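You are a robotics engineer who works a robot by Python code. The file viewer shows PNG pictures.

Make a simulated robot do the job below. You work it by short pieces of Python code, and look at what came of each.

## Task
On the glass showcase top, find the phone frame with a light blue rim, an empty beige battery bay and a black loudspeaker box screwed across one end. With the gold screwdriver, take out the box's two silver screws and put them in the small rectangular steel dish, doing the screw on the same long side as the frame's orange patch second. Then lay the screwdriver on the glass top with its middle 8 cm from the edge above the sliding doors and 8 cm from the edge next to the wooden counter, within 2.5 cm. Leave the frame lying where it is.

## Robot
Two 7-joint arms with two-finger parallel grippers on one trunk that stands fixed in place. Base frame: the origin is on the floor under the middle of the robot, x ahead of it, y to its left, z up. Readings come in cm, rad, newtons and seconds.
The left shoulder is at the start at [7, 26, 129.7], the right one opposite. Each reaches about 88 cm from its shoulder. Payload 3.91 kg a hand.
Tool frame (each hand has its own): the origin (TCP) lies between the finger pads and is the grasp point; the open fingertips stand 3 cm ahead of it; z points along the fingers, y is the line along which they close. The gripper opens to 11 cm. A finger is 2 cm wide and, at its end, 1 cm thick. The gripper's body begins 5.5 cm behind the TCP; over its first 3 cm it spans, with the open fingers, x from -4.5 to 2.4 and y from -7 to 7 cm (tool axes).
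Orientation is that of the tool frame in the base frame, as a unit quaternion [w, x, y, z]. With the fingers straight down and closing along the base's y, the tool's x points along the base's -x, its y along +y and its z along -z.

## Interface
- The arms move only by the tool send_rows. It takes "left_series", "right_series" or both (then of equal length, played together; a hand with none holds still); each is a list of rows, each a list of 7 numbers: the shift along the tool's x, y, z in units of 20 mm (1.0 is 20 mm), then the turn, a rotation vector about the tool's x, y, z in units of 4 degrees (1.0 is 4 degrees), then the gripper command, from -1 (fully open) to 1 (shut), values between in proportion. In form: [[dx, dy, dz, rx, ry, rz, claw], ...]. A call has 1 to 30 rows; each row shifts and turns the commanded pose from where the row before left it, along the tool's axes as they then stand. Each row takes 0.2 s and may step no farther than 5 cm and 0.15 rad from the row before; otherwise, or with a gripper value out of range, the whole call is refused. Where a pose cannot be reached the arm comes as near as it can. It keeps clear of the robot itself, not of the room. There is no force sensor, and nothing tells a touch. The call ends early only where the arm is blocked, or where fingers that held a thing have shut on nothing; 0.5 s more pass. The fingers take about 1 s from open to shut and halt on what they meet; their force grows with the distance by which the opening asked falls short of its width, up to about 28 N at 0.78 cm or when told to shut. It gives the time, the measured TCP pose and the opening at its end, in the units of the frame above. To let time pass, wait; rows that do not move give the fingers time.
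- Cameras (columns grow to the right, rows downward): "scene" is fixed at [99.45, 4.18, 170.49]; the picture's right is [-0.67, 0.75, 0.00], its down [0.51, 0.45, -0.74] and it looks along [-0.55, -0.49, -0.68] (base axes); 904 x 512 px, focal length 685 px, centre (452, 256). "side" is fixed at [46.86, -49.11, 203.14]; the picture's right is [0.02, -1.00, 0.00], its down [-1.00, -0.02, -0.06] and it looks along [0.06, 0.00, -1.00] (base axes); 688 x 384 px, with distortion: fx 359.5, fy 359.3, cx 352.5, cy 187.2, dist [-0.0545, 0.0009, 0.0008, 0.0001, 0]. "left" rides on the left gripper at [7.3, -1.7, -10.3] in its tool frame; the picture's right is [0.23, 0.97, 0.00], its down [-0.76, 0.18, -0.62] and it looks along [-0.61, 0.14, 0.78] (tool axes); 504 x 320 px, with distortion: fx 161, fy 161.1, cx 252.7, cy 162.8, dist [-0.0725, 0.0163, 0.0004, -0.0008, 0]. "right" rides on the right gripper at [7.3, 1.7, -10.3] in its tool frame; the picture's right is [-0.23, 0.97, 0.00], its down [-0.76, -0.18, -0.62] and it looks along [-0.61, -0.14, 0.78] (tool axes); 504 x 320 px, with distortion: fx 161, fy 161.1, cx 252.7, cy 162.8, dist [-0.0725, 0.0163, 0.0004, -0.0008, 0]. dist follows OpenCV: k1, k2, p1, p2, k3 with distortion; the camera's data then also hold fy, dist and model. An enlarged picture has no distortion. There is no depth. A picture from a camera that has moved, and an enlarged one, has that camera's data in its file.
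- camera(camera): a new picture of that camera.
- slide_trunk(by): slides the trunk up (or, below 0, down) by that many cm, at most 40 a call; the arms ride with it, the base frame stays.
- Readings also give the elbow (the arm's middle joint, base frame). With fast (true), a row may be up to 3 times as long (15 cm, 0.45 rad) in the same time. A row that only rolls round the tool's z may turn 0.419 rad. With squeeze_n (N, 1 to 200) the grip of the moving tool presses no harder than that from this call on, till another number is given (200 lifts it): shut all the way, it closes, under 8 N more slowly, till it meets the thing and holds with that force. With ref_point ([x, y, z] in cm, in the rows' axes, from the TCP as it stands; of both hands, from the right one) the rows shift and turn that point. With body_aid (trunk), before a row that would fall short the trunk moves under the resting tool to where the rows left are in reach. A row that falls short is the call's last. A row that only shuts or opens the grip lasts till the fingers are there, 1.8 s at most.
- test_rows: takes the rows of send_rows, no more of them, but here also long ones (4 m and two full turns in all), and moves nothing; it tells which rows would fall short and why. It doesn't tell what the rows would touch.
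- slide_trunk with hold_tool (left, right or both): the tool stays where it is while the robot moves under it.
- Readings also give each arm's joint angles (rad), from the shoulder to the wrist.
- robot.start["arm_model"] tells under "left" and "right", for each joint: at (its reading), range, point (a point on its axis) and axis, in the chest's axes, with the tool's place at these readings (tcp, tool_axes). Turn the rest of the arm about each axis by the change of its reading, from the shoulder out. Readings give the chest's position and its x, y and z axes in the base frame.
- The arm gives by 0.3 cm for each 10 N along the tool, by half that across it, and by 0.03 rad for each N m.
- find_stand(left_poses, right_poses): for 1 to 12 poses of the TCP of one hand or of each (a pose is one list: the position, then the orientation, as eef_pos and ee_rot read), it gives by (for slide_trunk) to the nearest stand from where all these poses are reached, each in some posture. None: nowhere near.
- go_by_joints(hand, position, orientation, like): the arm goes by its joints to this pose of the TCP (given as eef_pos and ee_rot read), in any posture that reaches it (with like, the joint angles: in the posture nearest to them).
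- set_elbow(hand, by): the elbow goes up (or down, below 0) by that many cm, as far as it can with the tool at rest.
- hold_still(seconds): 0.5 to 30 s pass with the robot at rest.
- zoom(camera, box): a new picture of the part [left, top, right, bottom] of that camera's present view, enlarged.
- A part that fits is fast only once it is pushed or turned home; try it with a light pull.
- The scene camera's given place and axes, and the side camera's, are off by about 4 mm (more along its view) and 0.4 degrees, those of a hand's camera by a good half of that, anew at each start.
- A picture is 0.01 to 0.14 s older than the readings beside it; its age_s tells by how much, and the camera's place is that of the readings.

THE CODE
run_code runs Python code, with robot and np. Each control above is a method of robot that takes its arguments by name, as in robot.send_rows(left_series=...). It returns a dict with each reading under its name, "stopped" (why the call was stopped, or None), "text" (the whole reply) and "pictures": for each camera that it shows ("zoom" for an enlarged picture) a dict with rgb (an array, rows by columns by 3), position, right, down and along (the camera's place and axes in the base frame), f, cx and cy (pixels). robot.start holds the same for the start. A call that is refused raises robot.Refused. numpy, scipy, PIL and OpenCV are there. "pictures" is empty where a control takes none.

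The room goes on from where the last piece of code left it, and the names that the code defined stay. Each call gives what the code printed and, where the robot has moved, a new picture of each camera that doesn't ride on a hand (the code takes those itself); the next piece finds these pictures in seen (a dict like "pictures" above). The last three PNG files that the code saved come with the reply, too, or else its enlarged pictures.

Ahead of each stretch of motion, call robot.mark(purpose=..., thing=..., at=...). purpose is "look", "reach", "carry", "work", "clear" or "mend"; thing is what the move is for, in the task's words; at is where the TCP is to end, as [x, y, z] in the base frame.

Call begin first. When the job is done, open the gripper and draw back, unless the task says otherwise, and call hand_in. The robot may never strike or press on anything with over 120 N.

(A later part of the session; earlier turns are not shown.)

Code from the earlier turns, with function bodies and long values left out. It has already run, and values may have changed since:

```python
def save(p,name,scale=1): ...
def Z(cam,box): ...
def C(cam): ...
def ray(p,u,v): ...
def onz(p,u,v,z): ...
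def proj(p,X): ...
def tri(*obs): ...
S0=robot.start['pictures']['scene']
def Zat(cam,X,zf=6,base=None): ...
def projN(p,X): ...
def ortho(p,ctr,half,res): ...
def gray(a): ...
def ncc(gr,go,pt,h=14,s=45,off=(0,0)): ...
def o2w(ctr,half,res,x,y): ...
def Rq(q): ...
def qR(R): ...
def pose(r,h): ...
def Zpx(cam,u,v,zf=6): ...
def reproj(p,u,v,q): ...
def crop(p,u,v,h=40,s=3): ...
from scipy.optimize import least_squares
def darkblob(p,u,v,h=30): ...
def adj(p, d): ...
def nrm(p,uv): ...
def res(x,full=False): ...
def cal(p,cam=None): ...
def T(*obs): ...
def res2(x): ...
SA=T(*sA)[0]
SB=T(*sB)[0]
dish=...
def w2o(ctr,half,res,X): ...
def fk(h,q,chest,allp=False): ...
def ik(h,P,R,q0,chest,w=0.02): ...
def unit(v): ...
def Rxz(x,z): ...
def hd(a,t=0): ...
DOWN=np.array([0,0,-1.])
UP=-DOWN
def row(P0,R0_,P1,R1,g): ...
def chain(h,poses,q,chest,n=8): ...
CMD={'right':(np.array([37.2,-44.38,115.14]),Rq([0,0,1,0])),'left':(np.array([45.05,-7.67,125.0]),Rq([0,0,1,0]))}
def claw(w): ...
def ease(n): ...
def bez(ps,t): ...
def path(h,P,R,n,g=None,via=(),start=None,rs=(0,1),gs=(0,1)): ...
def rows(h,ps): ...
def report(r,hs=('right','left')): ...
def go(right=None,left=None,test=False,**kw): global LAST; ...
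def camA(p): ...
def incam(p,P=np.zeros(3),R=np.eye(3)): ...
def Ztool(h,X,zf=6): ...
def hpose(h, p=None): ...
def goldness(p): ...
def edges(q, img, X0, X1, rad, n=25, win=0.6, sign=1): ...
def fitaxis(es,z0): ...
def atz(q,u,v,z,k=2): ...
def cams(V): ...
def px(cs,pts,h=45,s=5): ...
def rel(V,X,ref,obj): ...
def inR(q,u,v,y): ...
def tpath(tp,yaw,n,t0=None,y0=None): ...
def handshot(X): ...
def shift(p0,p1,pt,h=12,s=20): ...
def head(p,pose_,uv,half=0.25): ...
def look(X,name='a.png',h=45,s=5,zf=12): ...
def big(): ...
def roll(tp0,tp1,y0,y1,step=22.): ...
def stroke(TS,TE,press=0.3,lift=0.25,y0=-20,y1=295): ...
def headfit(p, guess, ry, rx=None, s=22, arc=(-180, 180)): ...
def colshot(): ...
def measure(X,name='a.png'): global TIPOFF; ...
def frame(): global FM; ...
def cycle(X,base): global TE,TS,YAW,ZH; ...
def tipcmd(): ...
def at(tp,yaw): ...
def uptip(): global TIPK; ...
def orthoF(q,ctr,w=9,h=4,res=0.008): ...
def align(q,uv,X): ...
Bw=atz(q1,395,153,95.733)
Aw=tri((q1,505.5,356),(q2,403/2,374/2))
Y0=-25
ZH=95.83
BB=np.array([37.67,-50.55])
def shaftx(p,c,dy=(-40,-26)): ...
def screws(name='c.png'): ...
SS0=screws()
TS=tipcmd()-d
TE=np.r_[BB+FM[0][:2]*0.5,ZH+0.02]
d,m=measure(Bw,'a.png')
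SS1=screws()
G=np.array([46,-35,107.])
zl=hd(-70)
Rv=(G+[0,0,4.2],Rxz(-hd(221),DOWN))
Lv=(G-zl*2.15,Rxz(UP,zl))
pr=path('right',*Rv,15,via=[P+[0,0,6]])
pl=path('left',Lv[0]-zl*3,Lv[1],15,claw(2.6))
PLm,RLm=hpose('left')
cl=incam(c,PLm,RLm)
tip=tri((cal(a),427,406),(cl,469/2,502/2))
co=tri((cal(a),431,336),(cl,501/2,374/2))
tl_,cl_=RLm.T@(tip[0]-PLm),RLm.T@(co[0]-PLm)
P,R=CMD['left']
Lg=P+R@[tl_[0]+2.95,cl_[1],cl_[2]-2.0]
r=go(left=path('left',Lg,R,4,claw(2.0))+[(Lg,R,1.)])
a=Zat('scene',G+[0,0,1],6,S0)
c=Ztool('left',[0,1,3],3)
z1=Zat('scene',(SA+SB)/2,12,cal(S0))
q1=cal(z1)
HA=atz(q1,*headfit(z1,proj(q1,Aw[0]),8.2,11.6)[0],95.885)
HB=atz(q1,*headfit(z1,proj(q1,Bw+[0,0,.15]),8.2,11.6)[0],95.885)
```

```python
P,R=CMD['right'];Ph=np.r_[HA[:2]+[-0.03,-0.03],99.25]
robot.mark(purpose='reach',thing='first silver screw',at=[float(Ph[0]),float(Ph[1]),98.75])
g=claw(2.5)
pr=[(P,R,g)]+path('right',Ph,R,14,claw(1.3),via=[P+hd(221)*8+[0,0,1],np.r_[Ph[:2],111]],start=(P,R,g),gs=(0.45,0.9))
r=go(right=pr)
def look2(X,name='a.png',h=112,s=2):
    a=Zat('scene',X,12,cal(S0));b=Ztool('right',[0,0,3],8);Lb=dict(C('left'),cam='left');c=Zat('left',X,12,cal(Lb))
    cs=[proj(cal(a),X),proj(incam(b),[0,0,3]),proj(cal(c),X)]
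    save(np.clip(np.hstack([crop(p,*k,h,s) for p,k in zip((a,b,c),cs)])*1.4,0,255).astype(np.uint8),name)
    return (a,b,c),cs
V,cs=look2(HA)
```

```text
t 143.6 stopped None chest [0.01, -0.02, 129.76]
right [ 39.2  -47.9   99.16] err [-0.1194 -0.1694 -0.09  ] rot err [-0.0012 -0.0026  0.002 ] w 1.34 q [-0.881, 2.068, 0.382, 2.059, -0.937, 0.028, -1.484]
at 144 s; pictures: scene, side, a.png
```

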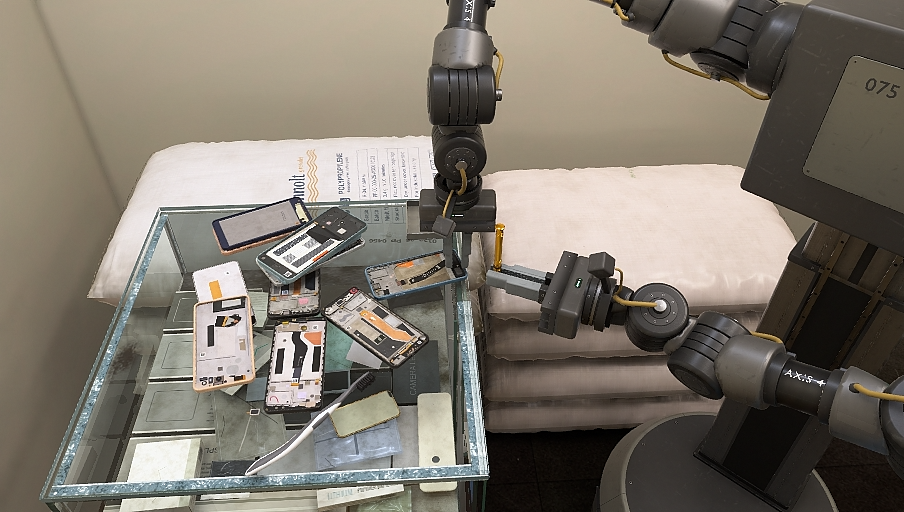

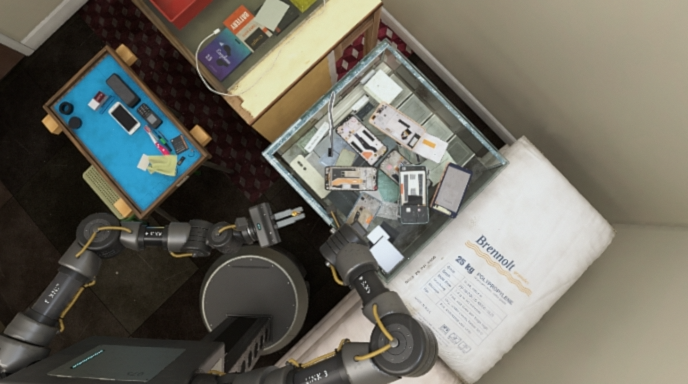

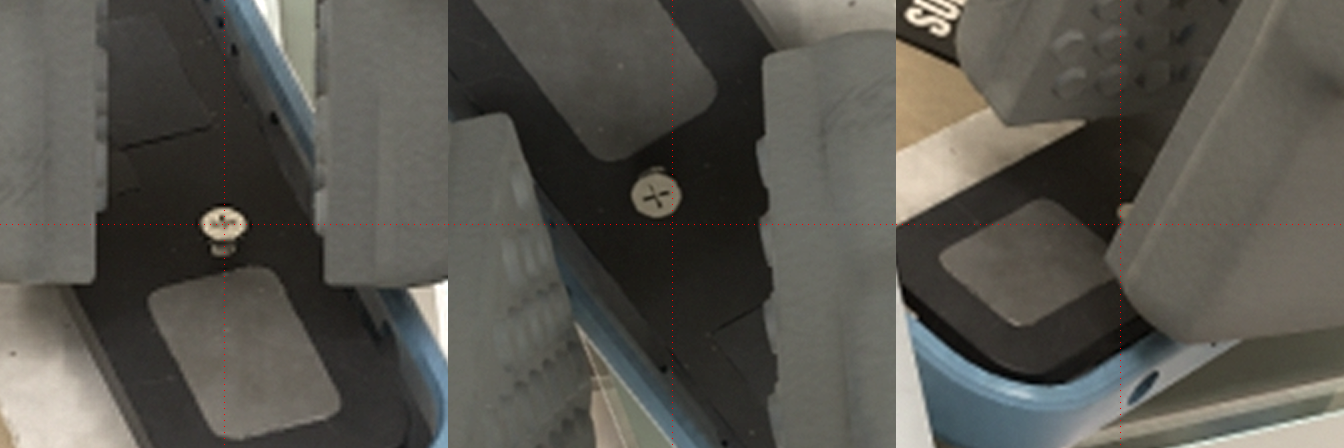

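```python
def headintool(V,cs,H,mid0,head0,head1,c1a,c1b,w):
    q0,q1=cal(V[0]),incam(V[1]);R=CMD['right'][1];K=np.array([0.948,0,2.983])
    f_=lambda i,p:cs[i]+(np.array(p,float)-[448*i,0]+.5-224)/2
    ec=(f_(1,c1a)+f_(1,c1b)-proj(q1,K-[0,w/2+.09,0])-proj(q1,K+[0,w/2+.09,0]))/2;print('corner err',ec)
    f=lambda X:np.r_[proj(q0,H+R@(K-X))-proj(q0,H)-(f_(0,mid0)-f_(0,head0)),proj(q1,X)+ec-f_(1,head1)]
    s=least_squares(f,[0,0,3.3]);return s.x,s.fun
X,f=headintool(V,cs,HA,(210,284),(224,223),(656,195),(509,114),(763,56),1.34);print(X,f)
assert abs(X[1])<0.3 and 3.1<X[2]<3.6
P,R=CMD['right'];Pn=P+R@[X[0],X[1],X[2]-2.85]
r=go(right=path('right',Pn,R,3))
V,cs=look2(HA)
```

```text
corner err [ 0.8561 -0.1854]
[ 0.0669 -0.0908  3.2644] [-0.1877  0.0745  0.1578 -0.1008]
t 144.5 stopped None chest [0.03, -0.02, 129.76]
right [ 39.28 -47.71  98.86] err [-0.0303 -0.0918  0.0244] rot err [ 0.0007 -0.0019  0.002 ] w 1.34 q [-0.897, 2.072, 0.384, 2.058, -0.927, 0.021, -1.48]
at 145 s; pictures: scene, side, a.png
```

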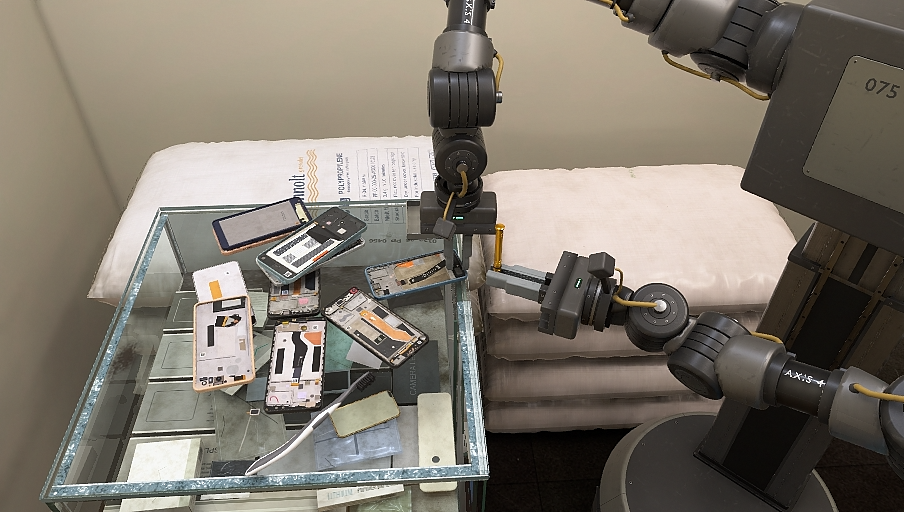

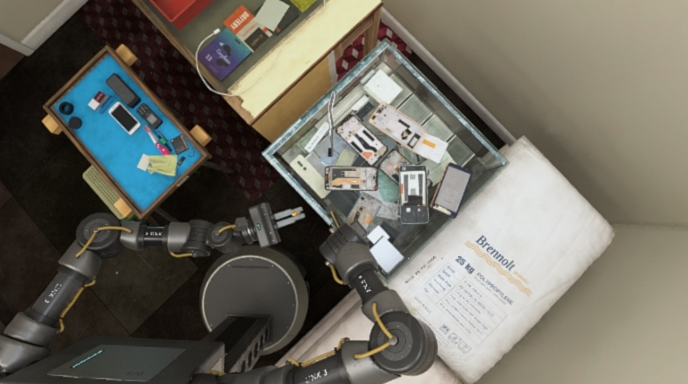

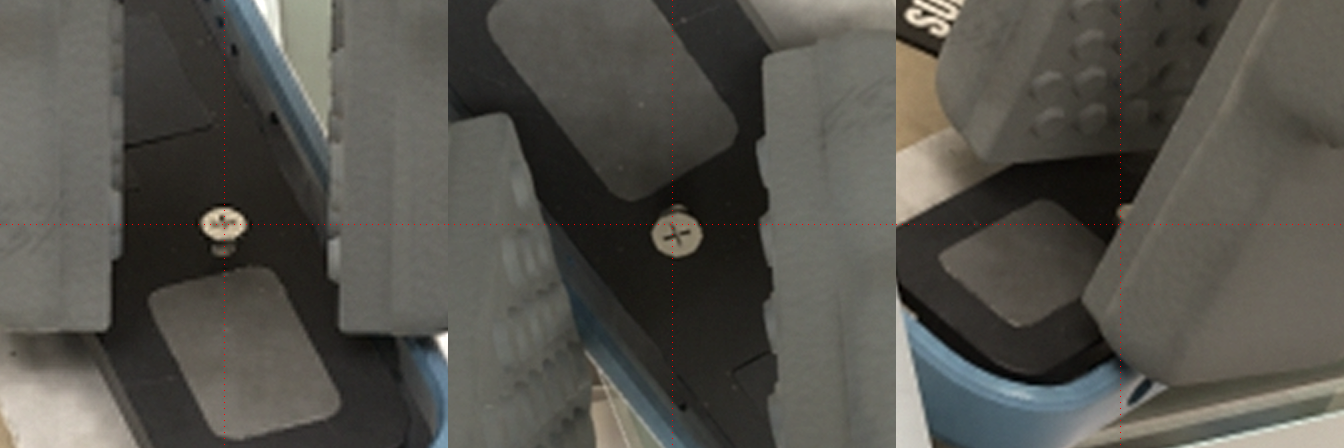

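```python
X,f=headintool(V,cs,HA,(224.5,331),(224,223),(677,235),(509,114),(763,56),1.34);print(X,f)
P,R=CMD['right'];Pn=P+R@[0,0,max(0,X[2]-2.86)]
r=go(right=[(Pn,R,claw(w)) for w in (0.9,0.5,0.1,0.1,0.1)],squeeze_n=8)
V,cs=look2(HA)
```

```text
corner err [ 0.8561 -0.1854]
[-0.0661  0.0088  2.9677] [-0.1012  0.0408  0.084  -0.0543]
t 146.1 stopped None chest [-0.01, 0.01, 129.76]
right [ 39.26 -47.75  98.77] err [-0.0503 -0.1318  0.0422] rot err [ 0.0007 -0.0019  0.0038] w 0.17 q [-0.901, 2.073, 0.384, 2.056, -0.923, 0.021, -1.482]
at 146 s; pictures: scene, side, a.png
```

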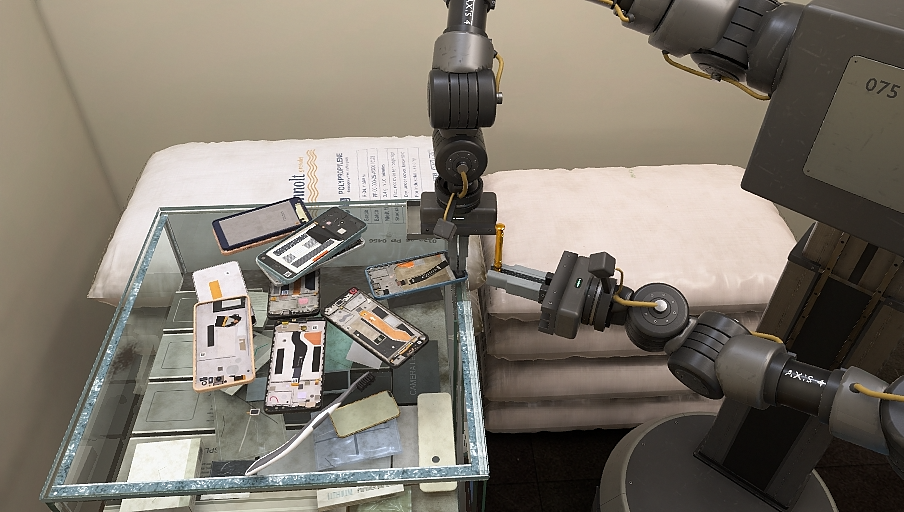

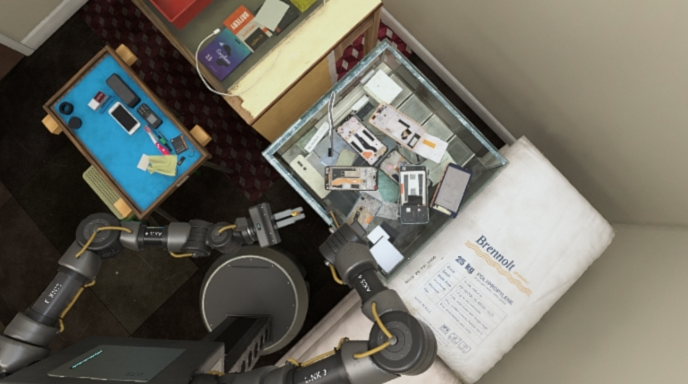

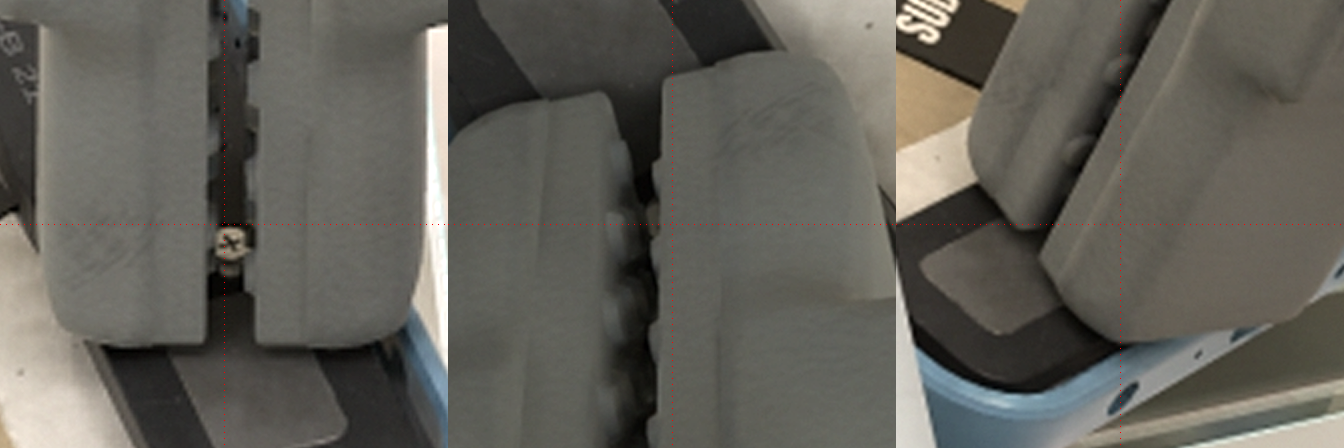

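```python
DC=dish.mean(0);P,R=CMD['right']
robot.mark(purpose='carry',thing='first silver screw',at=[float(DC[0]),float(DC[1]),98.6])
r=go(right=path('right',P+[0,0,1.0],R,5))
V,cs=look2(HA+[0,0,0.5]);save(frame(),'b.png')
```

```text
t 147.4 stopped None chest [0.02, -0.02, 129.76]
right [ 39.32 -47.74  99.82] err [ 0.0097 -0.1218  0.0922] rot err [ 0.0007 -0.0019  0.002 ] w 0.2 q [-0.864, 2.07, 0.379, 2.066, -0.946, 0.038, -1.477]
frame moved [array([0.1233, 0.2301, 0.    ]), array([0.0722, 0.1717, 0.    ])]
at 147 s; pictures: scene, side, a.png, b.png
```

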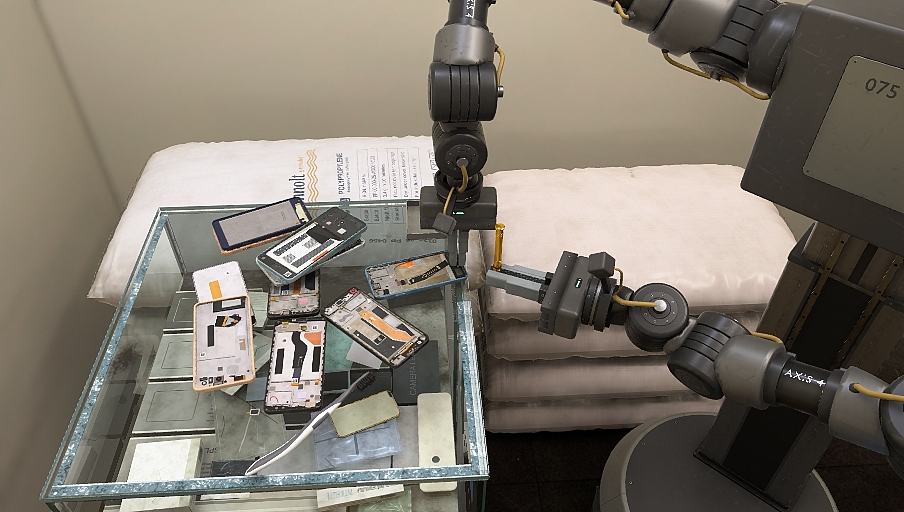

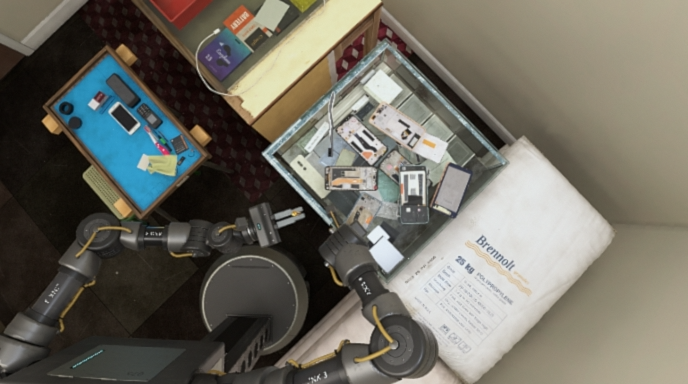

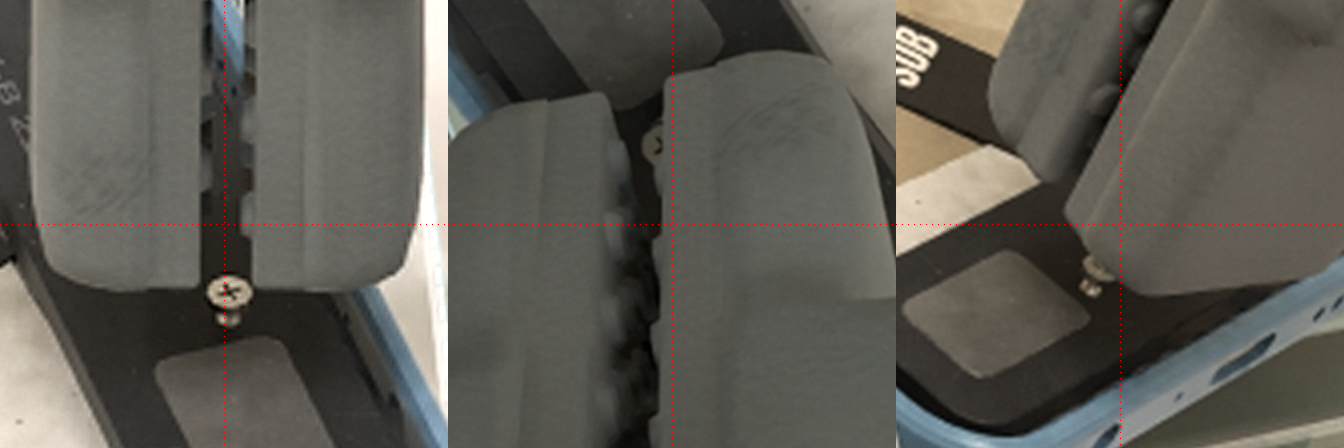

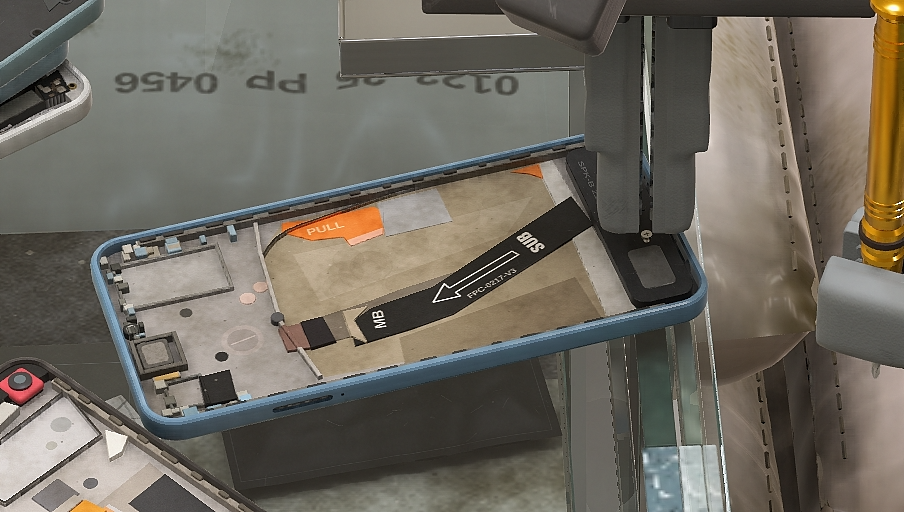

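```python
HA=atz(cal(V[0]),*(cs[0]+(np.array([229,291])+.5-224)/2),95.885);print(HA)
X,f=headintool(V,cs,HA,(226,289),(229,291),(664,145),(604,93),(666,78),0.2);print(X,f)
P,R=CMD['right'];Pn=P+R@[X[0],X[1],0];Pn[2]=98.76
robot.mark(purpose='mend',thing='first silver screw',at=list(map(float,Pn)))
r=go(right=path('right',Pn,R,5,claw(1.0),gs=(0,0.05)))
V,cs=look2(HA)
```

```text
[ 39.4109 -47.5923  95.885 ]
corner err [ 0.8    -0.0312]
[ 0.1178 -0.0277  3.7848] [-0.4769  0.165   0.416  -0.2404]
t 149.0 stopped None chest [0.02, -0.03, 129.76]
right [ 39.28 -47.63  98.72] err [-0.1011 -0.11   -0.04  ] rot err [ 0.0007 -0.0019  0.002 ] w 0.96 q [-0.899, 2.077, 0.382, 2.058, -0.922, 0.021, -1.477]
at 149 s; pictures: scene, side, a.png
```

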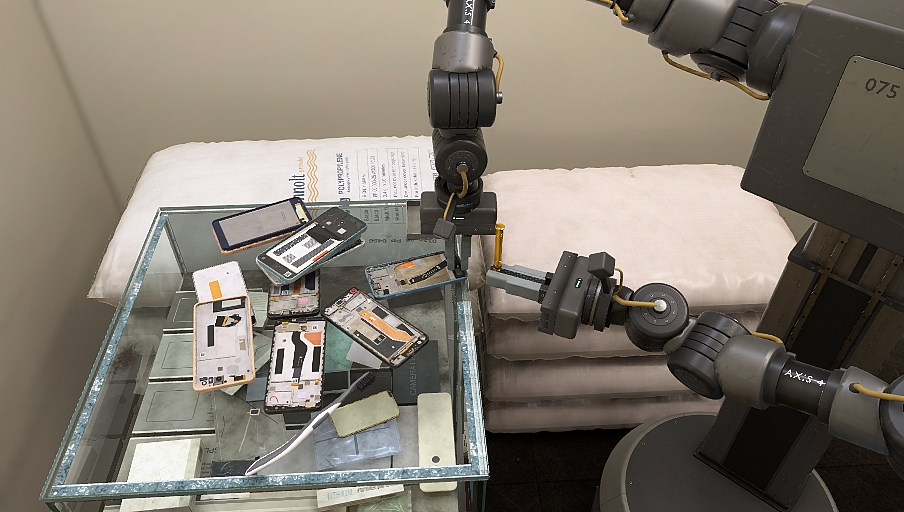

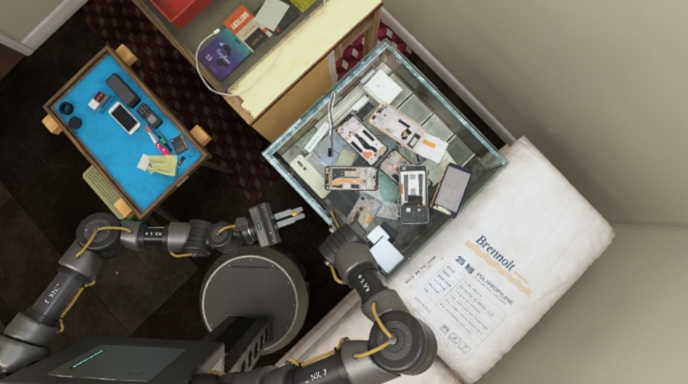

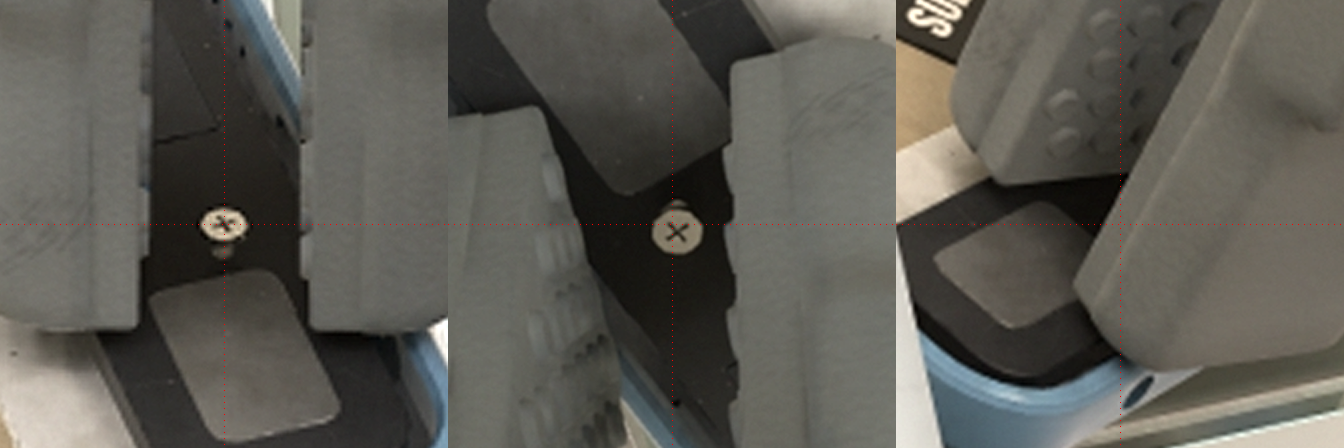

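```python
X,f=headintool(V,cs,HA,(224.5,329.5),(224,223),(677,231),(540,107),(731,63),0.96);print(X,f)
f_=lambda i,p:cs[i]+(np.array(p,float)-[448*i,0]+.5-224)/2
q0,q2=cal(V[0]),incam(V[2],*hpose('left',V[2]))
Gr=atz(q0,*f_(0,(245,355)),95.68);q2=align(q2,f_(2,(1024.5,264.5)),Gr)
print(tri((q0,*f_(0,(138,329))),(q2,*f_(2,(1000,184)))),tri((q0,*f_(0,(311,330))),(q2,*f_(2,(1075,287)))))
```

```text
corner err [ 0.8132 -0.2301]
[-0.0348  0.0131  2.9555] [ 0.258  -0.1034 -0.2139  0.1376]
(array([ 40.4805, -47.3977,  95.8428]), [0.024, 0.024]) (array([ 39.7183, -46.5577,  95.8288]), [0.024, 0.024])
at 149 s; pictures: none, as the robot has not moved
```

```python
P,R=CMD['right'];Pn=P+[0,0,-0.085]
r=go(right=[(Pn,R,claw(1.0)),(Pn,R,claw(0.55)),(Pn,R,claw(0.55)),(Pn,R,1.),(Pn,R,1.)],squeeze_n=10)
V,cs=look2(HA)
```

```text
t 150.8 stopped None chest [-0.01, 0.01, 129.76]
right [ 39.33 -47.64  98.7 ] err [-0.0511 -0.12    0.025 ] rot err [0.0019 0.0007 0.002 ] w 0.18 q [-0.902, 2.079, 0.382, 2.054, -0.92, 0.024, -1.478]
at 151 s; pictures: scene, side, a.png
```

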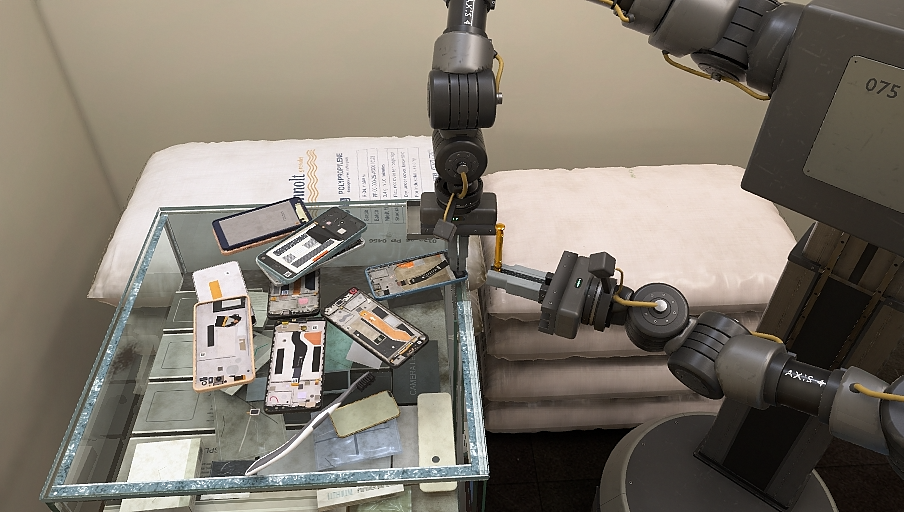

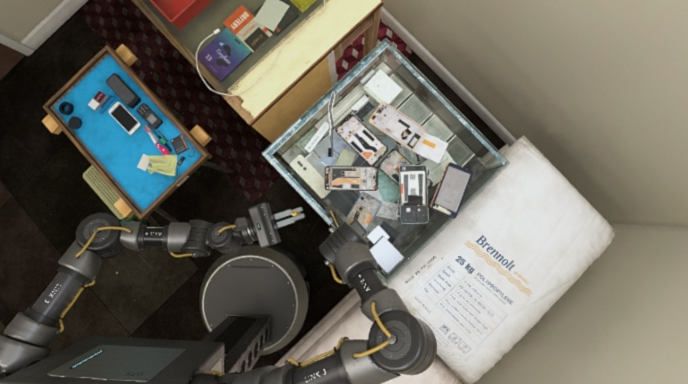

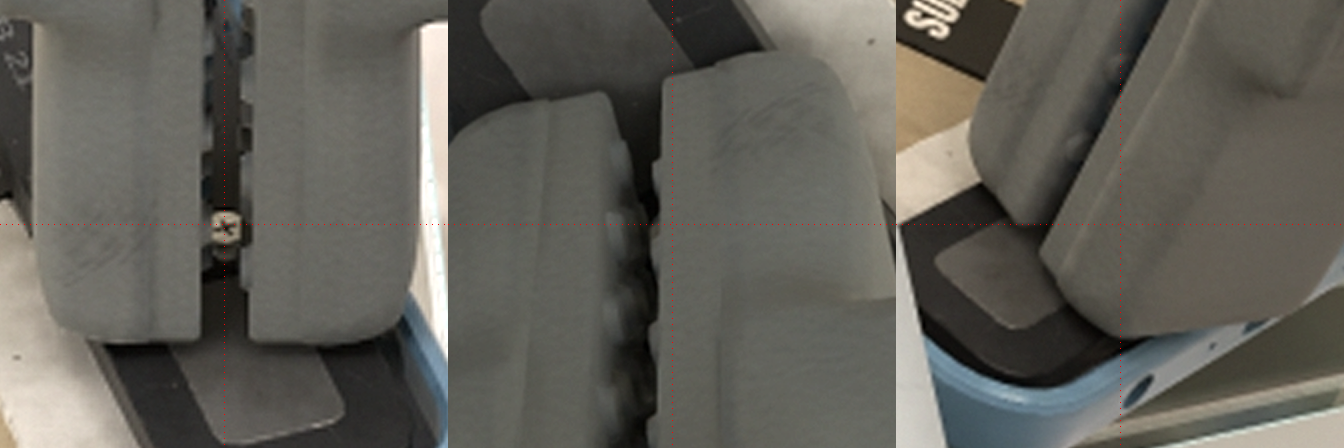

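```python
P,R=CMD['right'];PA=P.copy()
robot.mark(purpose='carry',thing='first silver screw',at=[float(DC[0]),float(DC[1]),98.5])
r=go(right=path('right',P+[0,0,0.9],R,5))
V,cs=look2(HA+[0,0,0.5]);save(frame(),'b.png')
```

```text
t 152.1 stopped None chest [0.03, -0.03, 129.76]
right [ 39.29 -47.56  99.49] err [-0.0911 -0.04   -0.085 ] rot err [0.0019 0.0007 0.002 ] w 0.19 q [-0.873, 2.077, 0.379, 2.066, -0.937, 0.035, -1.471]
frame moved [array([-1.4849, -0.6212,  0.    ]), array([0.0208, 0.2851, 0.    ])]
at 152 s; pictures: scene, side, a.png, b.png
```

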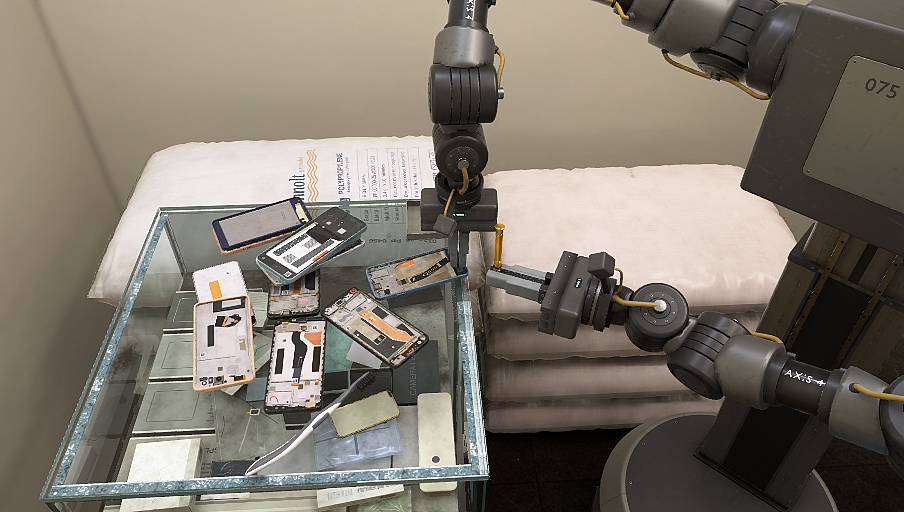

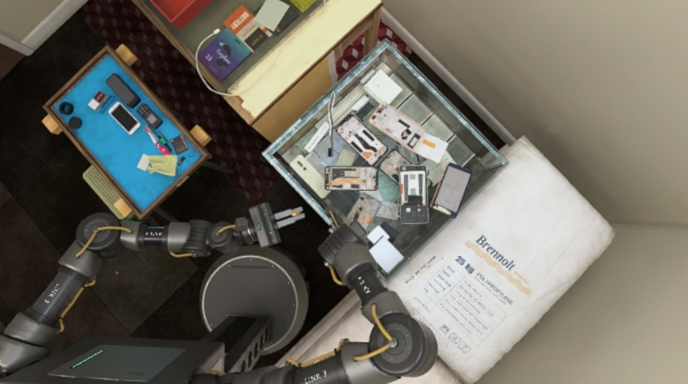

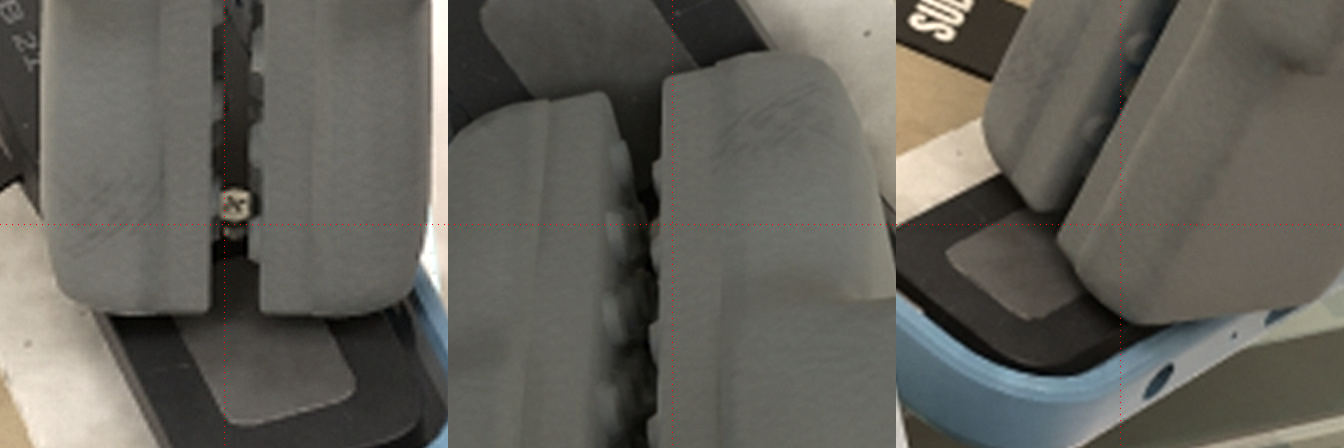

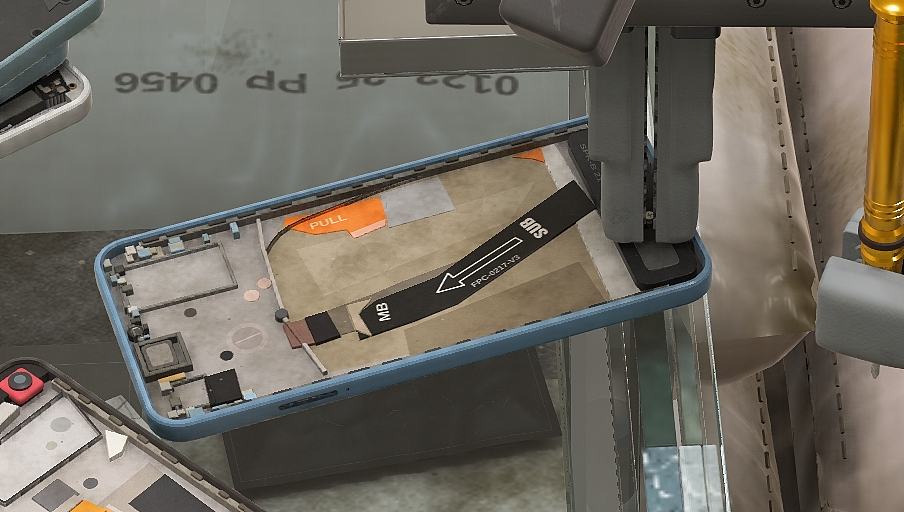

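```python
robot.mark(purpose='mend',thing='first silver screw',at=list(map(float,PA+[0,0,0.2])))
def zoomscrew(X):
    a=Zat('scene',X,30,cal(S0));return np.clip((crop(a,*proj(cal(a),X),100,2.5).astype(float)-10)*2,0,255).astype(np.uint8)
s0=zoomscrew(HA+[0,0,0.7])
r=go(right=path('right',PA+[0,0,0.2],R,4))
V,cs=look2(HA+[0,0,0.1]);save(frame(),'b.png');save(np.hstack([s0,zoomscrew(HA+[0,0,0.1])]),'c.png')
```

```text
t 153.1 stopped None chest [0.02, -0.02, 129.76]
right [ 39.47 -47.53  98.86] err [ 0.0889 -0.01   -0.015 ] rot err [0.0019 0.0007 0.002 ] w 0.19 q [-0.895, 2.08, 0.38, 2.056, -0.922, 0.026, -1.477]
frame moved [array([-0.912 , -0.2146,  0.    ]), array([0.138 , 0.2493, 0.    ])]
at 153 s; pictures: scene, side, a.png, b.png, c.png
```

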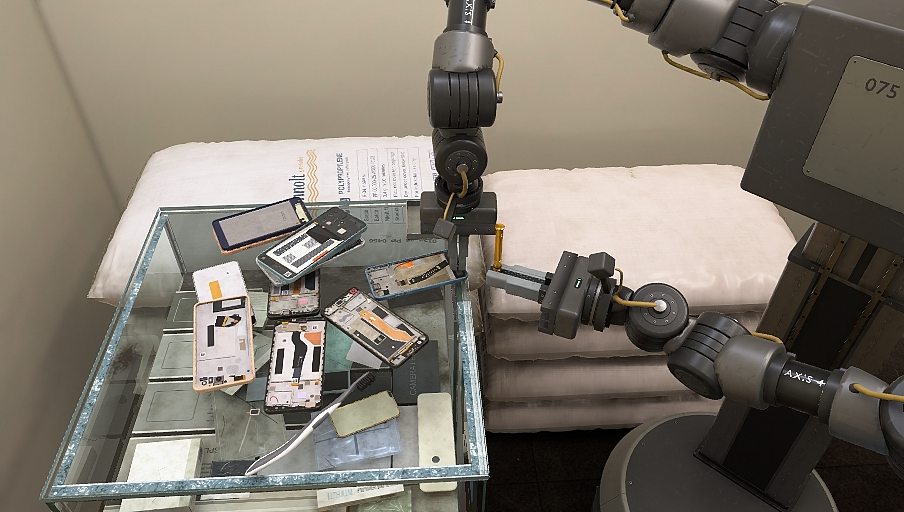

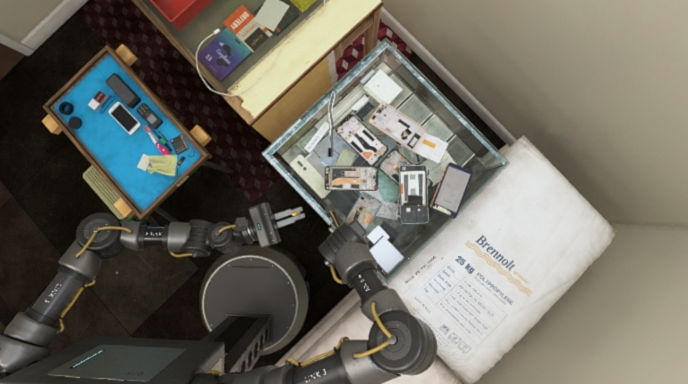

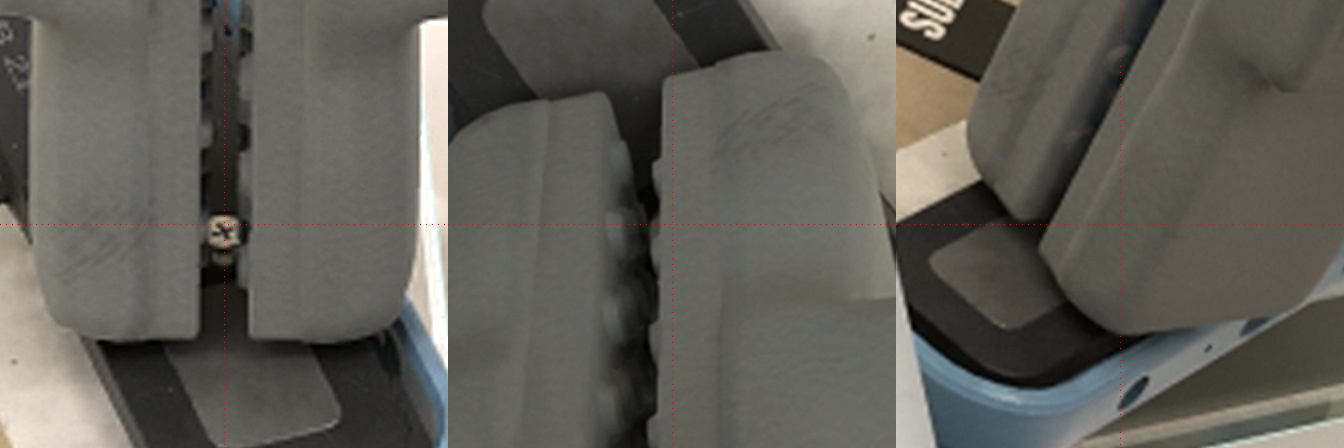

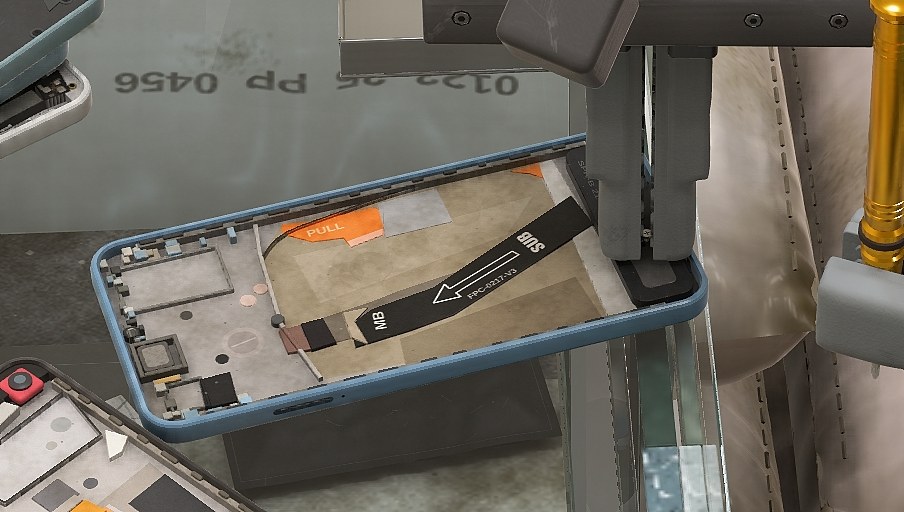

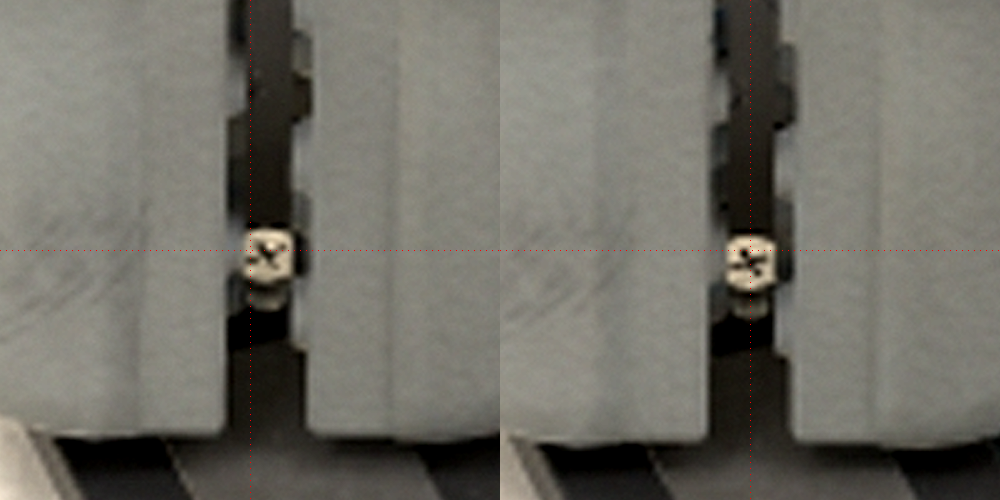

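```python
FP=[np.array([41.55,-50.1,95.45]),np.array([50.3,-54.5,95.4])];frame()
P,R=CMD['right']
r=go(right=path('right',P+[0,0,0.05],Rxz(-hd(221+25),DOWN),6))
V,cs=look2(HA+[0,0,0.1]);save(frame(),'b.png')
```

```text
frame moved [array([0.0584, 0.1433, 0.    ]), array([0.1378, 0.2493, 0.    ])]
t 154.8 stopped None chest [0.0, -0.01, 129.78]
right [ 39.32 -47.61  98.87] err [-0.0611 -0.09   -0.055 ] rot err [0.0017 0.0011 0.0013] w 0.0 q [-0.887, 2.089, 0.36, 2.058, -0.906, 0.03, -1.913]
frame moved [array([0.1478, 0.111 , 0.    ]), array([0.2197, 0.2708, 0.    ])]
at 155 s; pictures: scene, side, a.png, b.png
```

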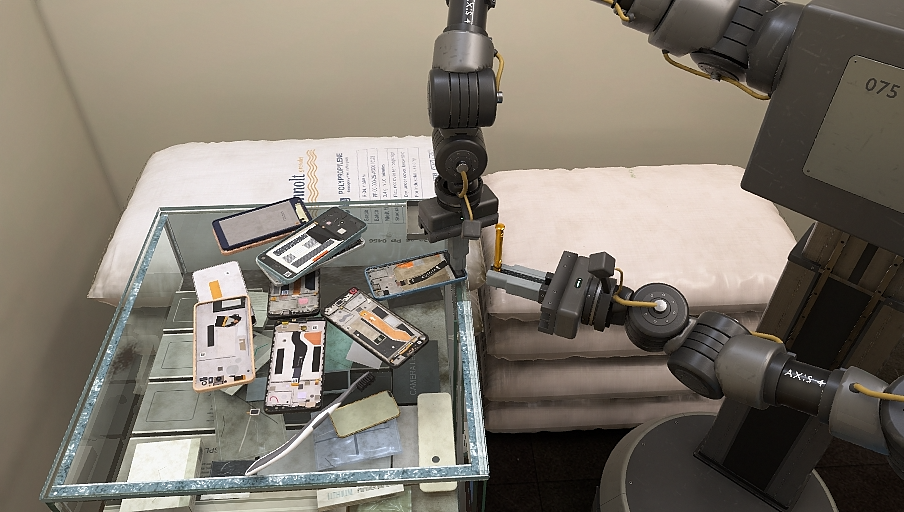

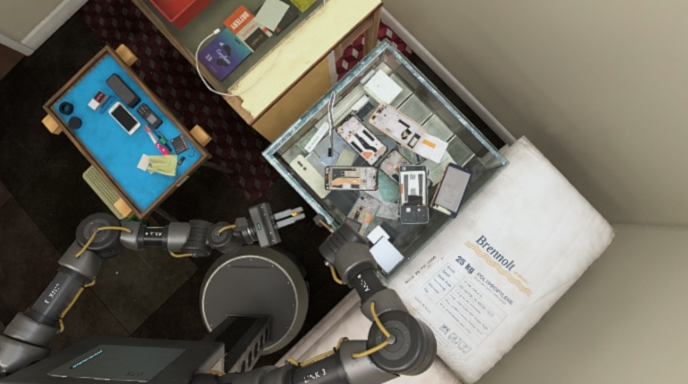

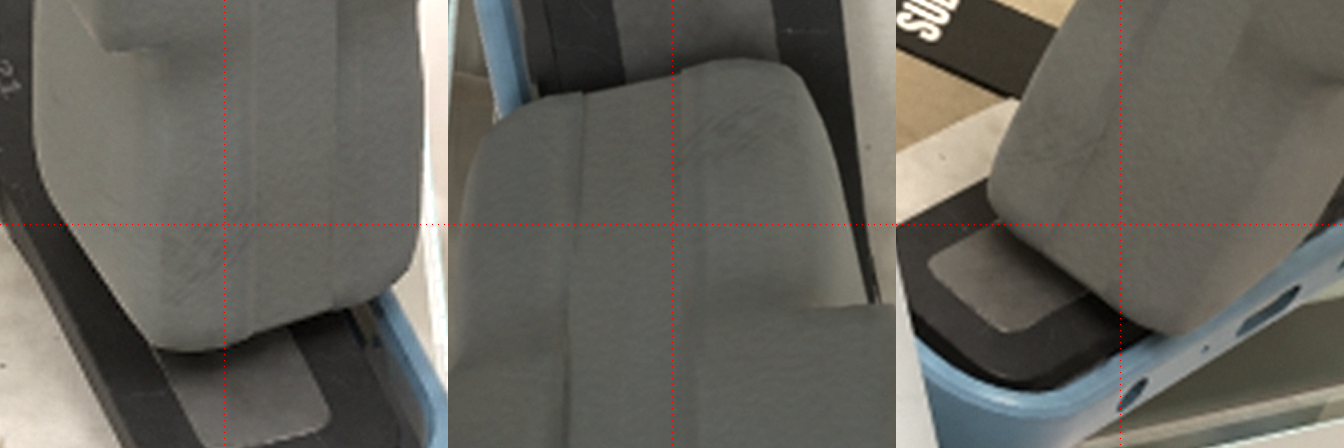

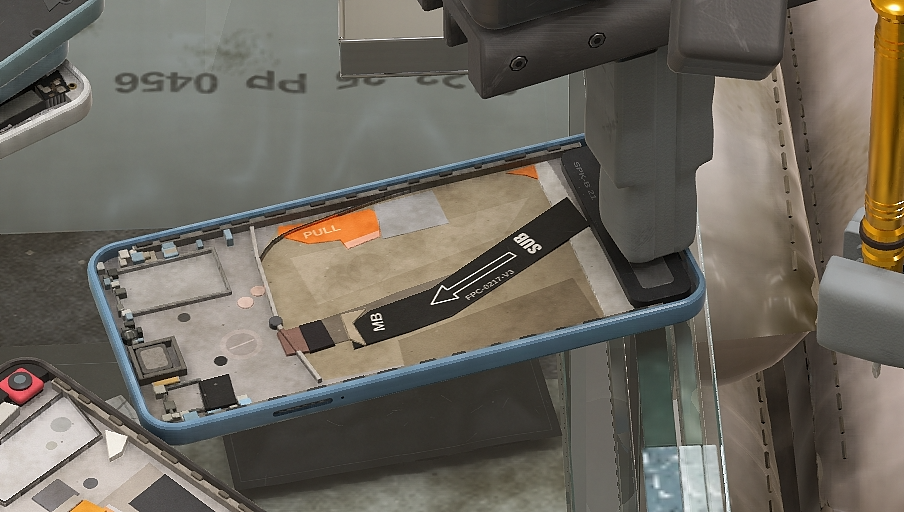

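```python
P,R=CMD['right'];R221=Rxz(-hd(221),DOWN)
r=go(right=path('right',P+[0,0,1.0],R221,6,rs=(0.1,1)))
V,cs=look2(HA+[0,0,0.3]);save(frame(),'b.png')
```

```text
t 156.3 stopped None chest [0.02, -0.02, 129.77]
right [ 39.41 -47.61  99.87] err [ 0.0289 -0.09   -0.055 ] rot err [ 0.0044 -0.0005  0.002 ] w 0.0 q [-0.86, 2.077, 0.375, 2.066, -0.941, 0.045, -1.473]
frame moved [array([0.1474, 0.1116, 0.    ]), array([0.219 , 0.2725, 0.    ])]
at 156 s; pictures: scene, side, a.png, b.png
```

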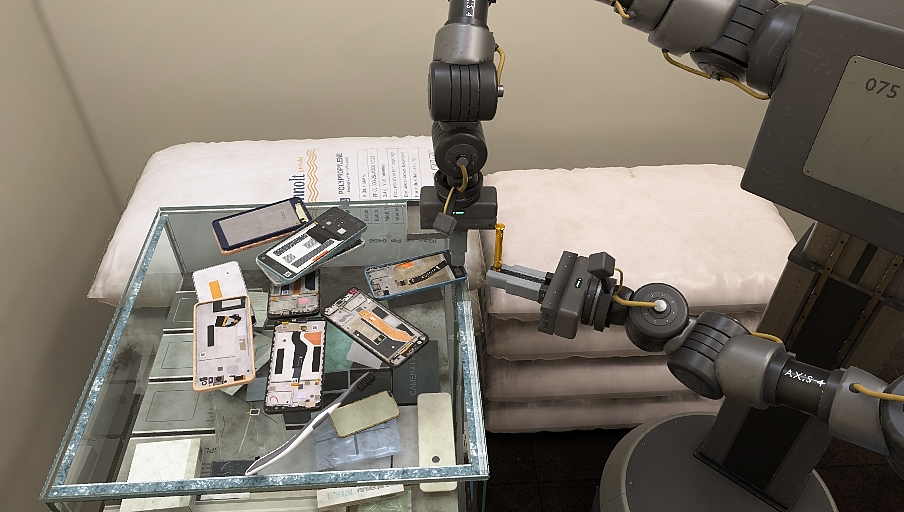

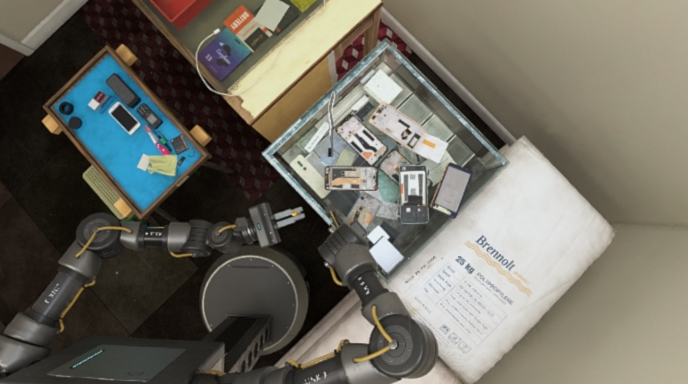

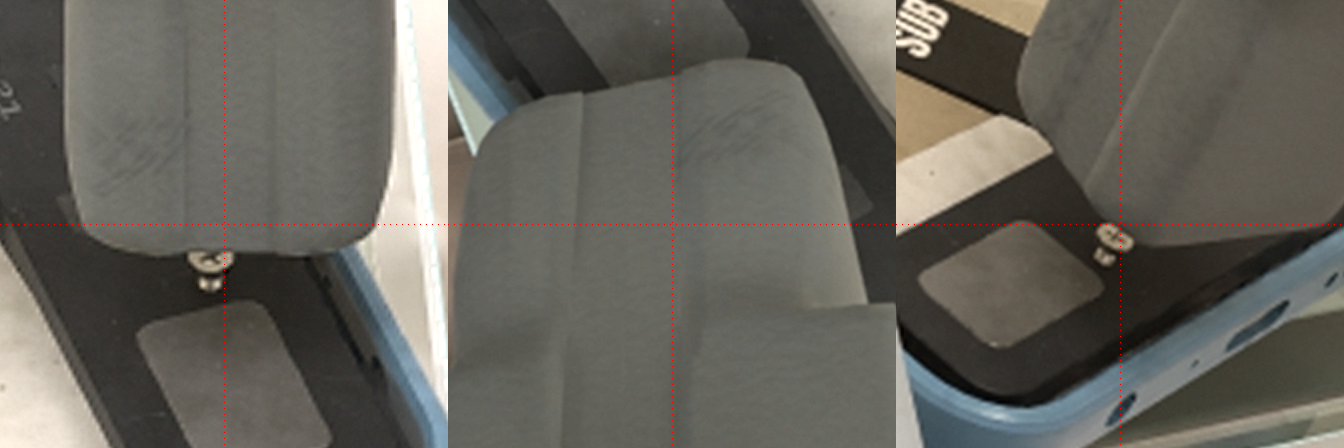

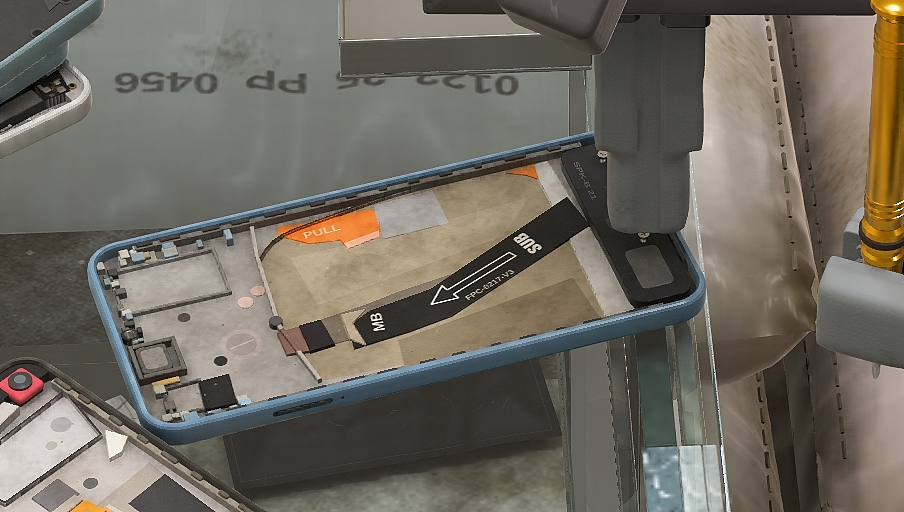

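```python
aref,cref=a,c
P,R=CMD['right'];Pg=Rv[0]+[0,0,0.1]
robot.mark(purpose='mend',thing='gold screwdriver',at=list(map(float,Rv[0])))
r=go(right=path('right',Pg,Rv[1],14,claw(2.4),via=[np.r_[P[:2],111],Pg+hd(221)*8+[0,0,1]],gs=(0.02,0.4)))
a=Zat('scene',G+[0,0,1],6,S0);c=Ztool('left',[0,1,3],3)
save(np.vstack([aref['rgb'][:420],a['rgb'][:420]]),'a.png');save(np.hstack([cref['rgb'][:,100:400],c['rgb'][:,100:400]]),'c.png',2)
print('bolt',shift(aref,a,(588,16),10),'left finger',shift(aref,a,(374,368),12),'ring',shift(aref,a,(437,268),12))
print('finger in left cam',shift(cref,c,(322,66),12),shift(cref,c,(275,160),10))
z1=Zat('scene',(SA+SB)/2,16,cal(S0));save(np.hstack([SS1[0]['rgb'][:,250:650],z1['rgb'][:,250:650]]),'b.png',1.6)
```

```text
t 159.4 stopped None chest [0.05, -0.03, 129.61]
right [ 46.   -35.17 111.17] err [ 0.   -0.17 -0.13] rot err [ 0.0044 -0.0005  0.002 ] w 2.32 q [-0.78, 2.433, 0.609, 2.079, -0.969, 0.328, -1.105]
bolt None left finger [0.1659 0.5409 0.9929] ring [-2.3286  0.7056  0.8956]
finger in left cam [17.0507  3.6819  0.9583] [15.966   1.9006  0.9368]
at 159 s; pictures: scene, side, a.png, c.png, b.png
```

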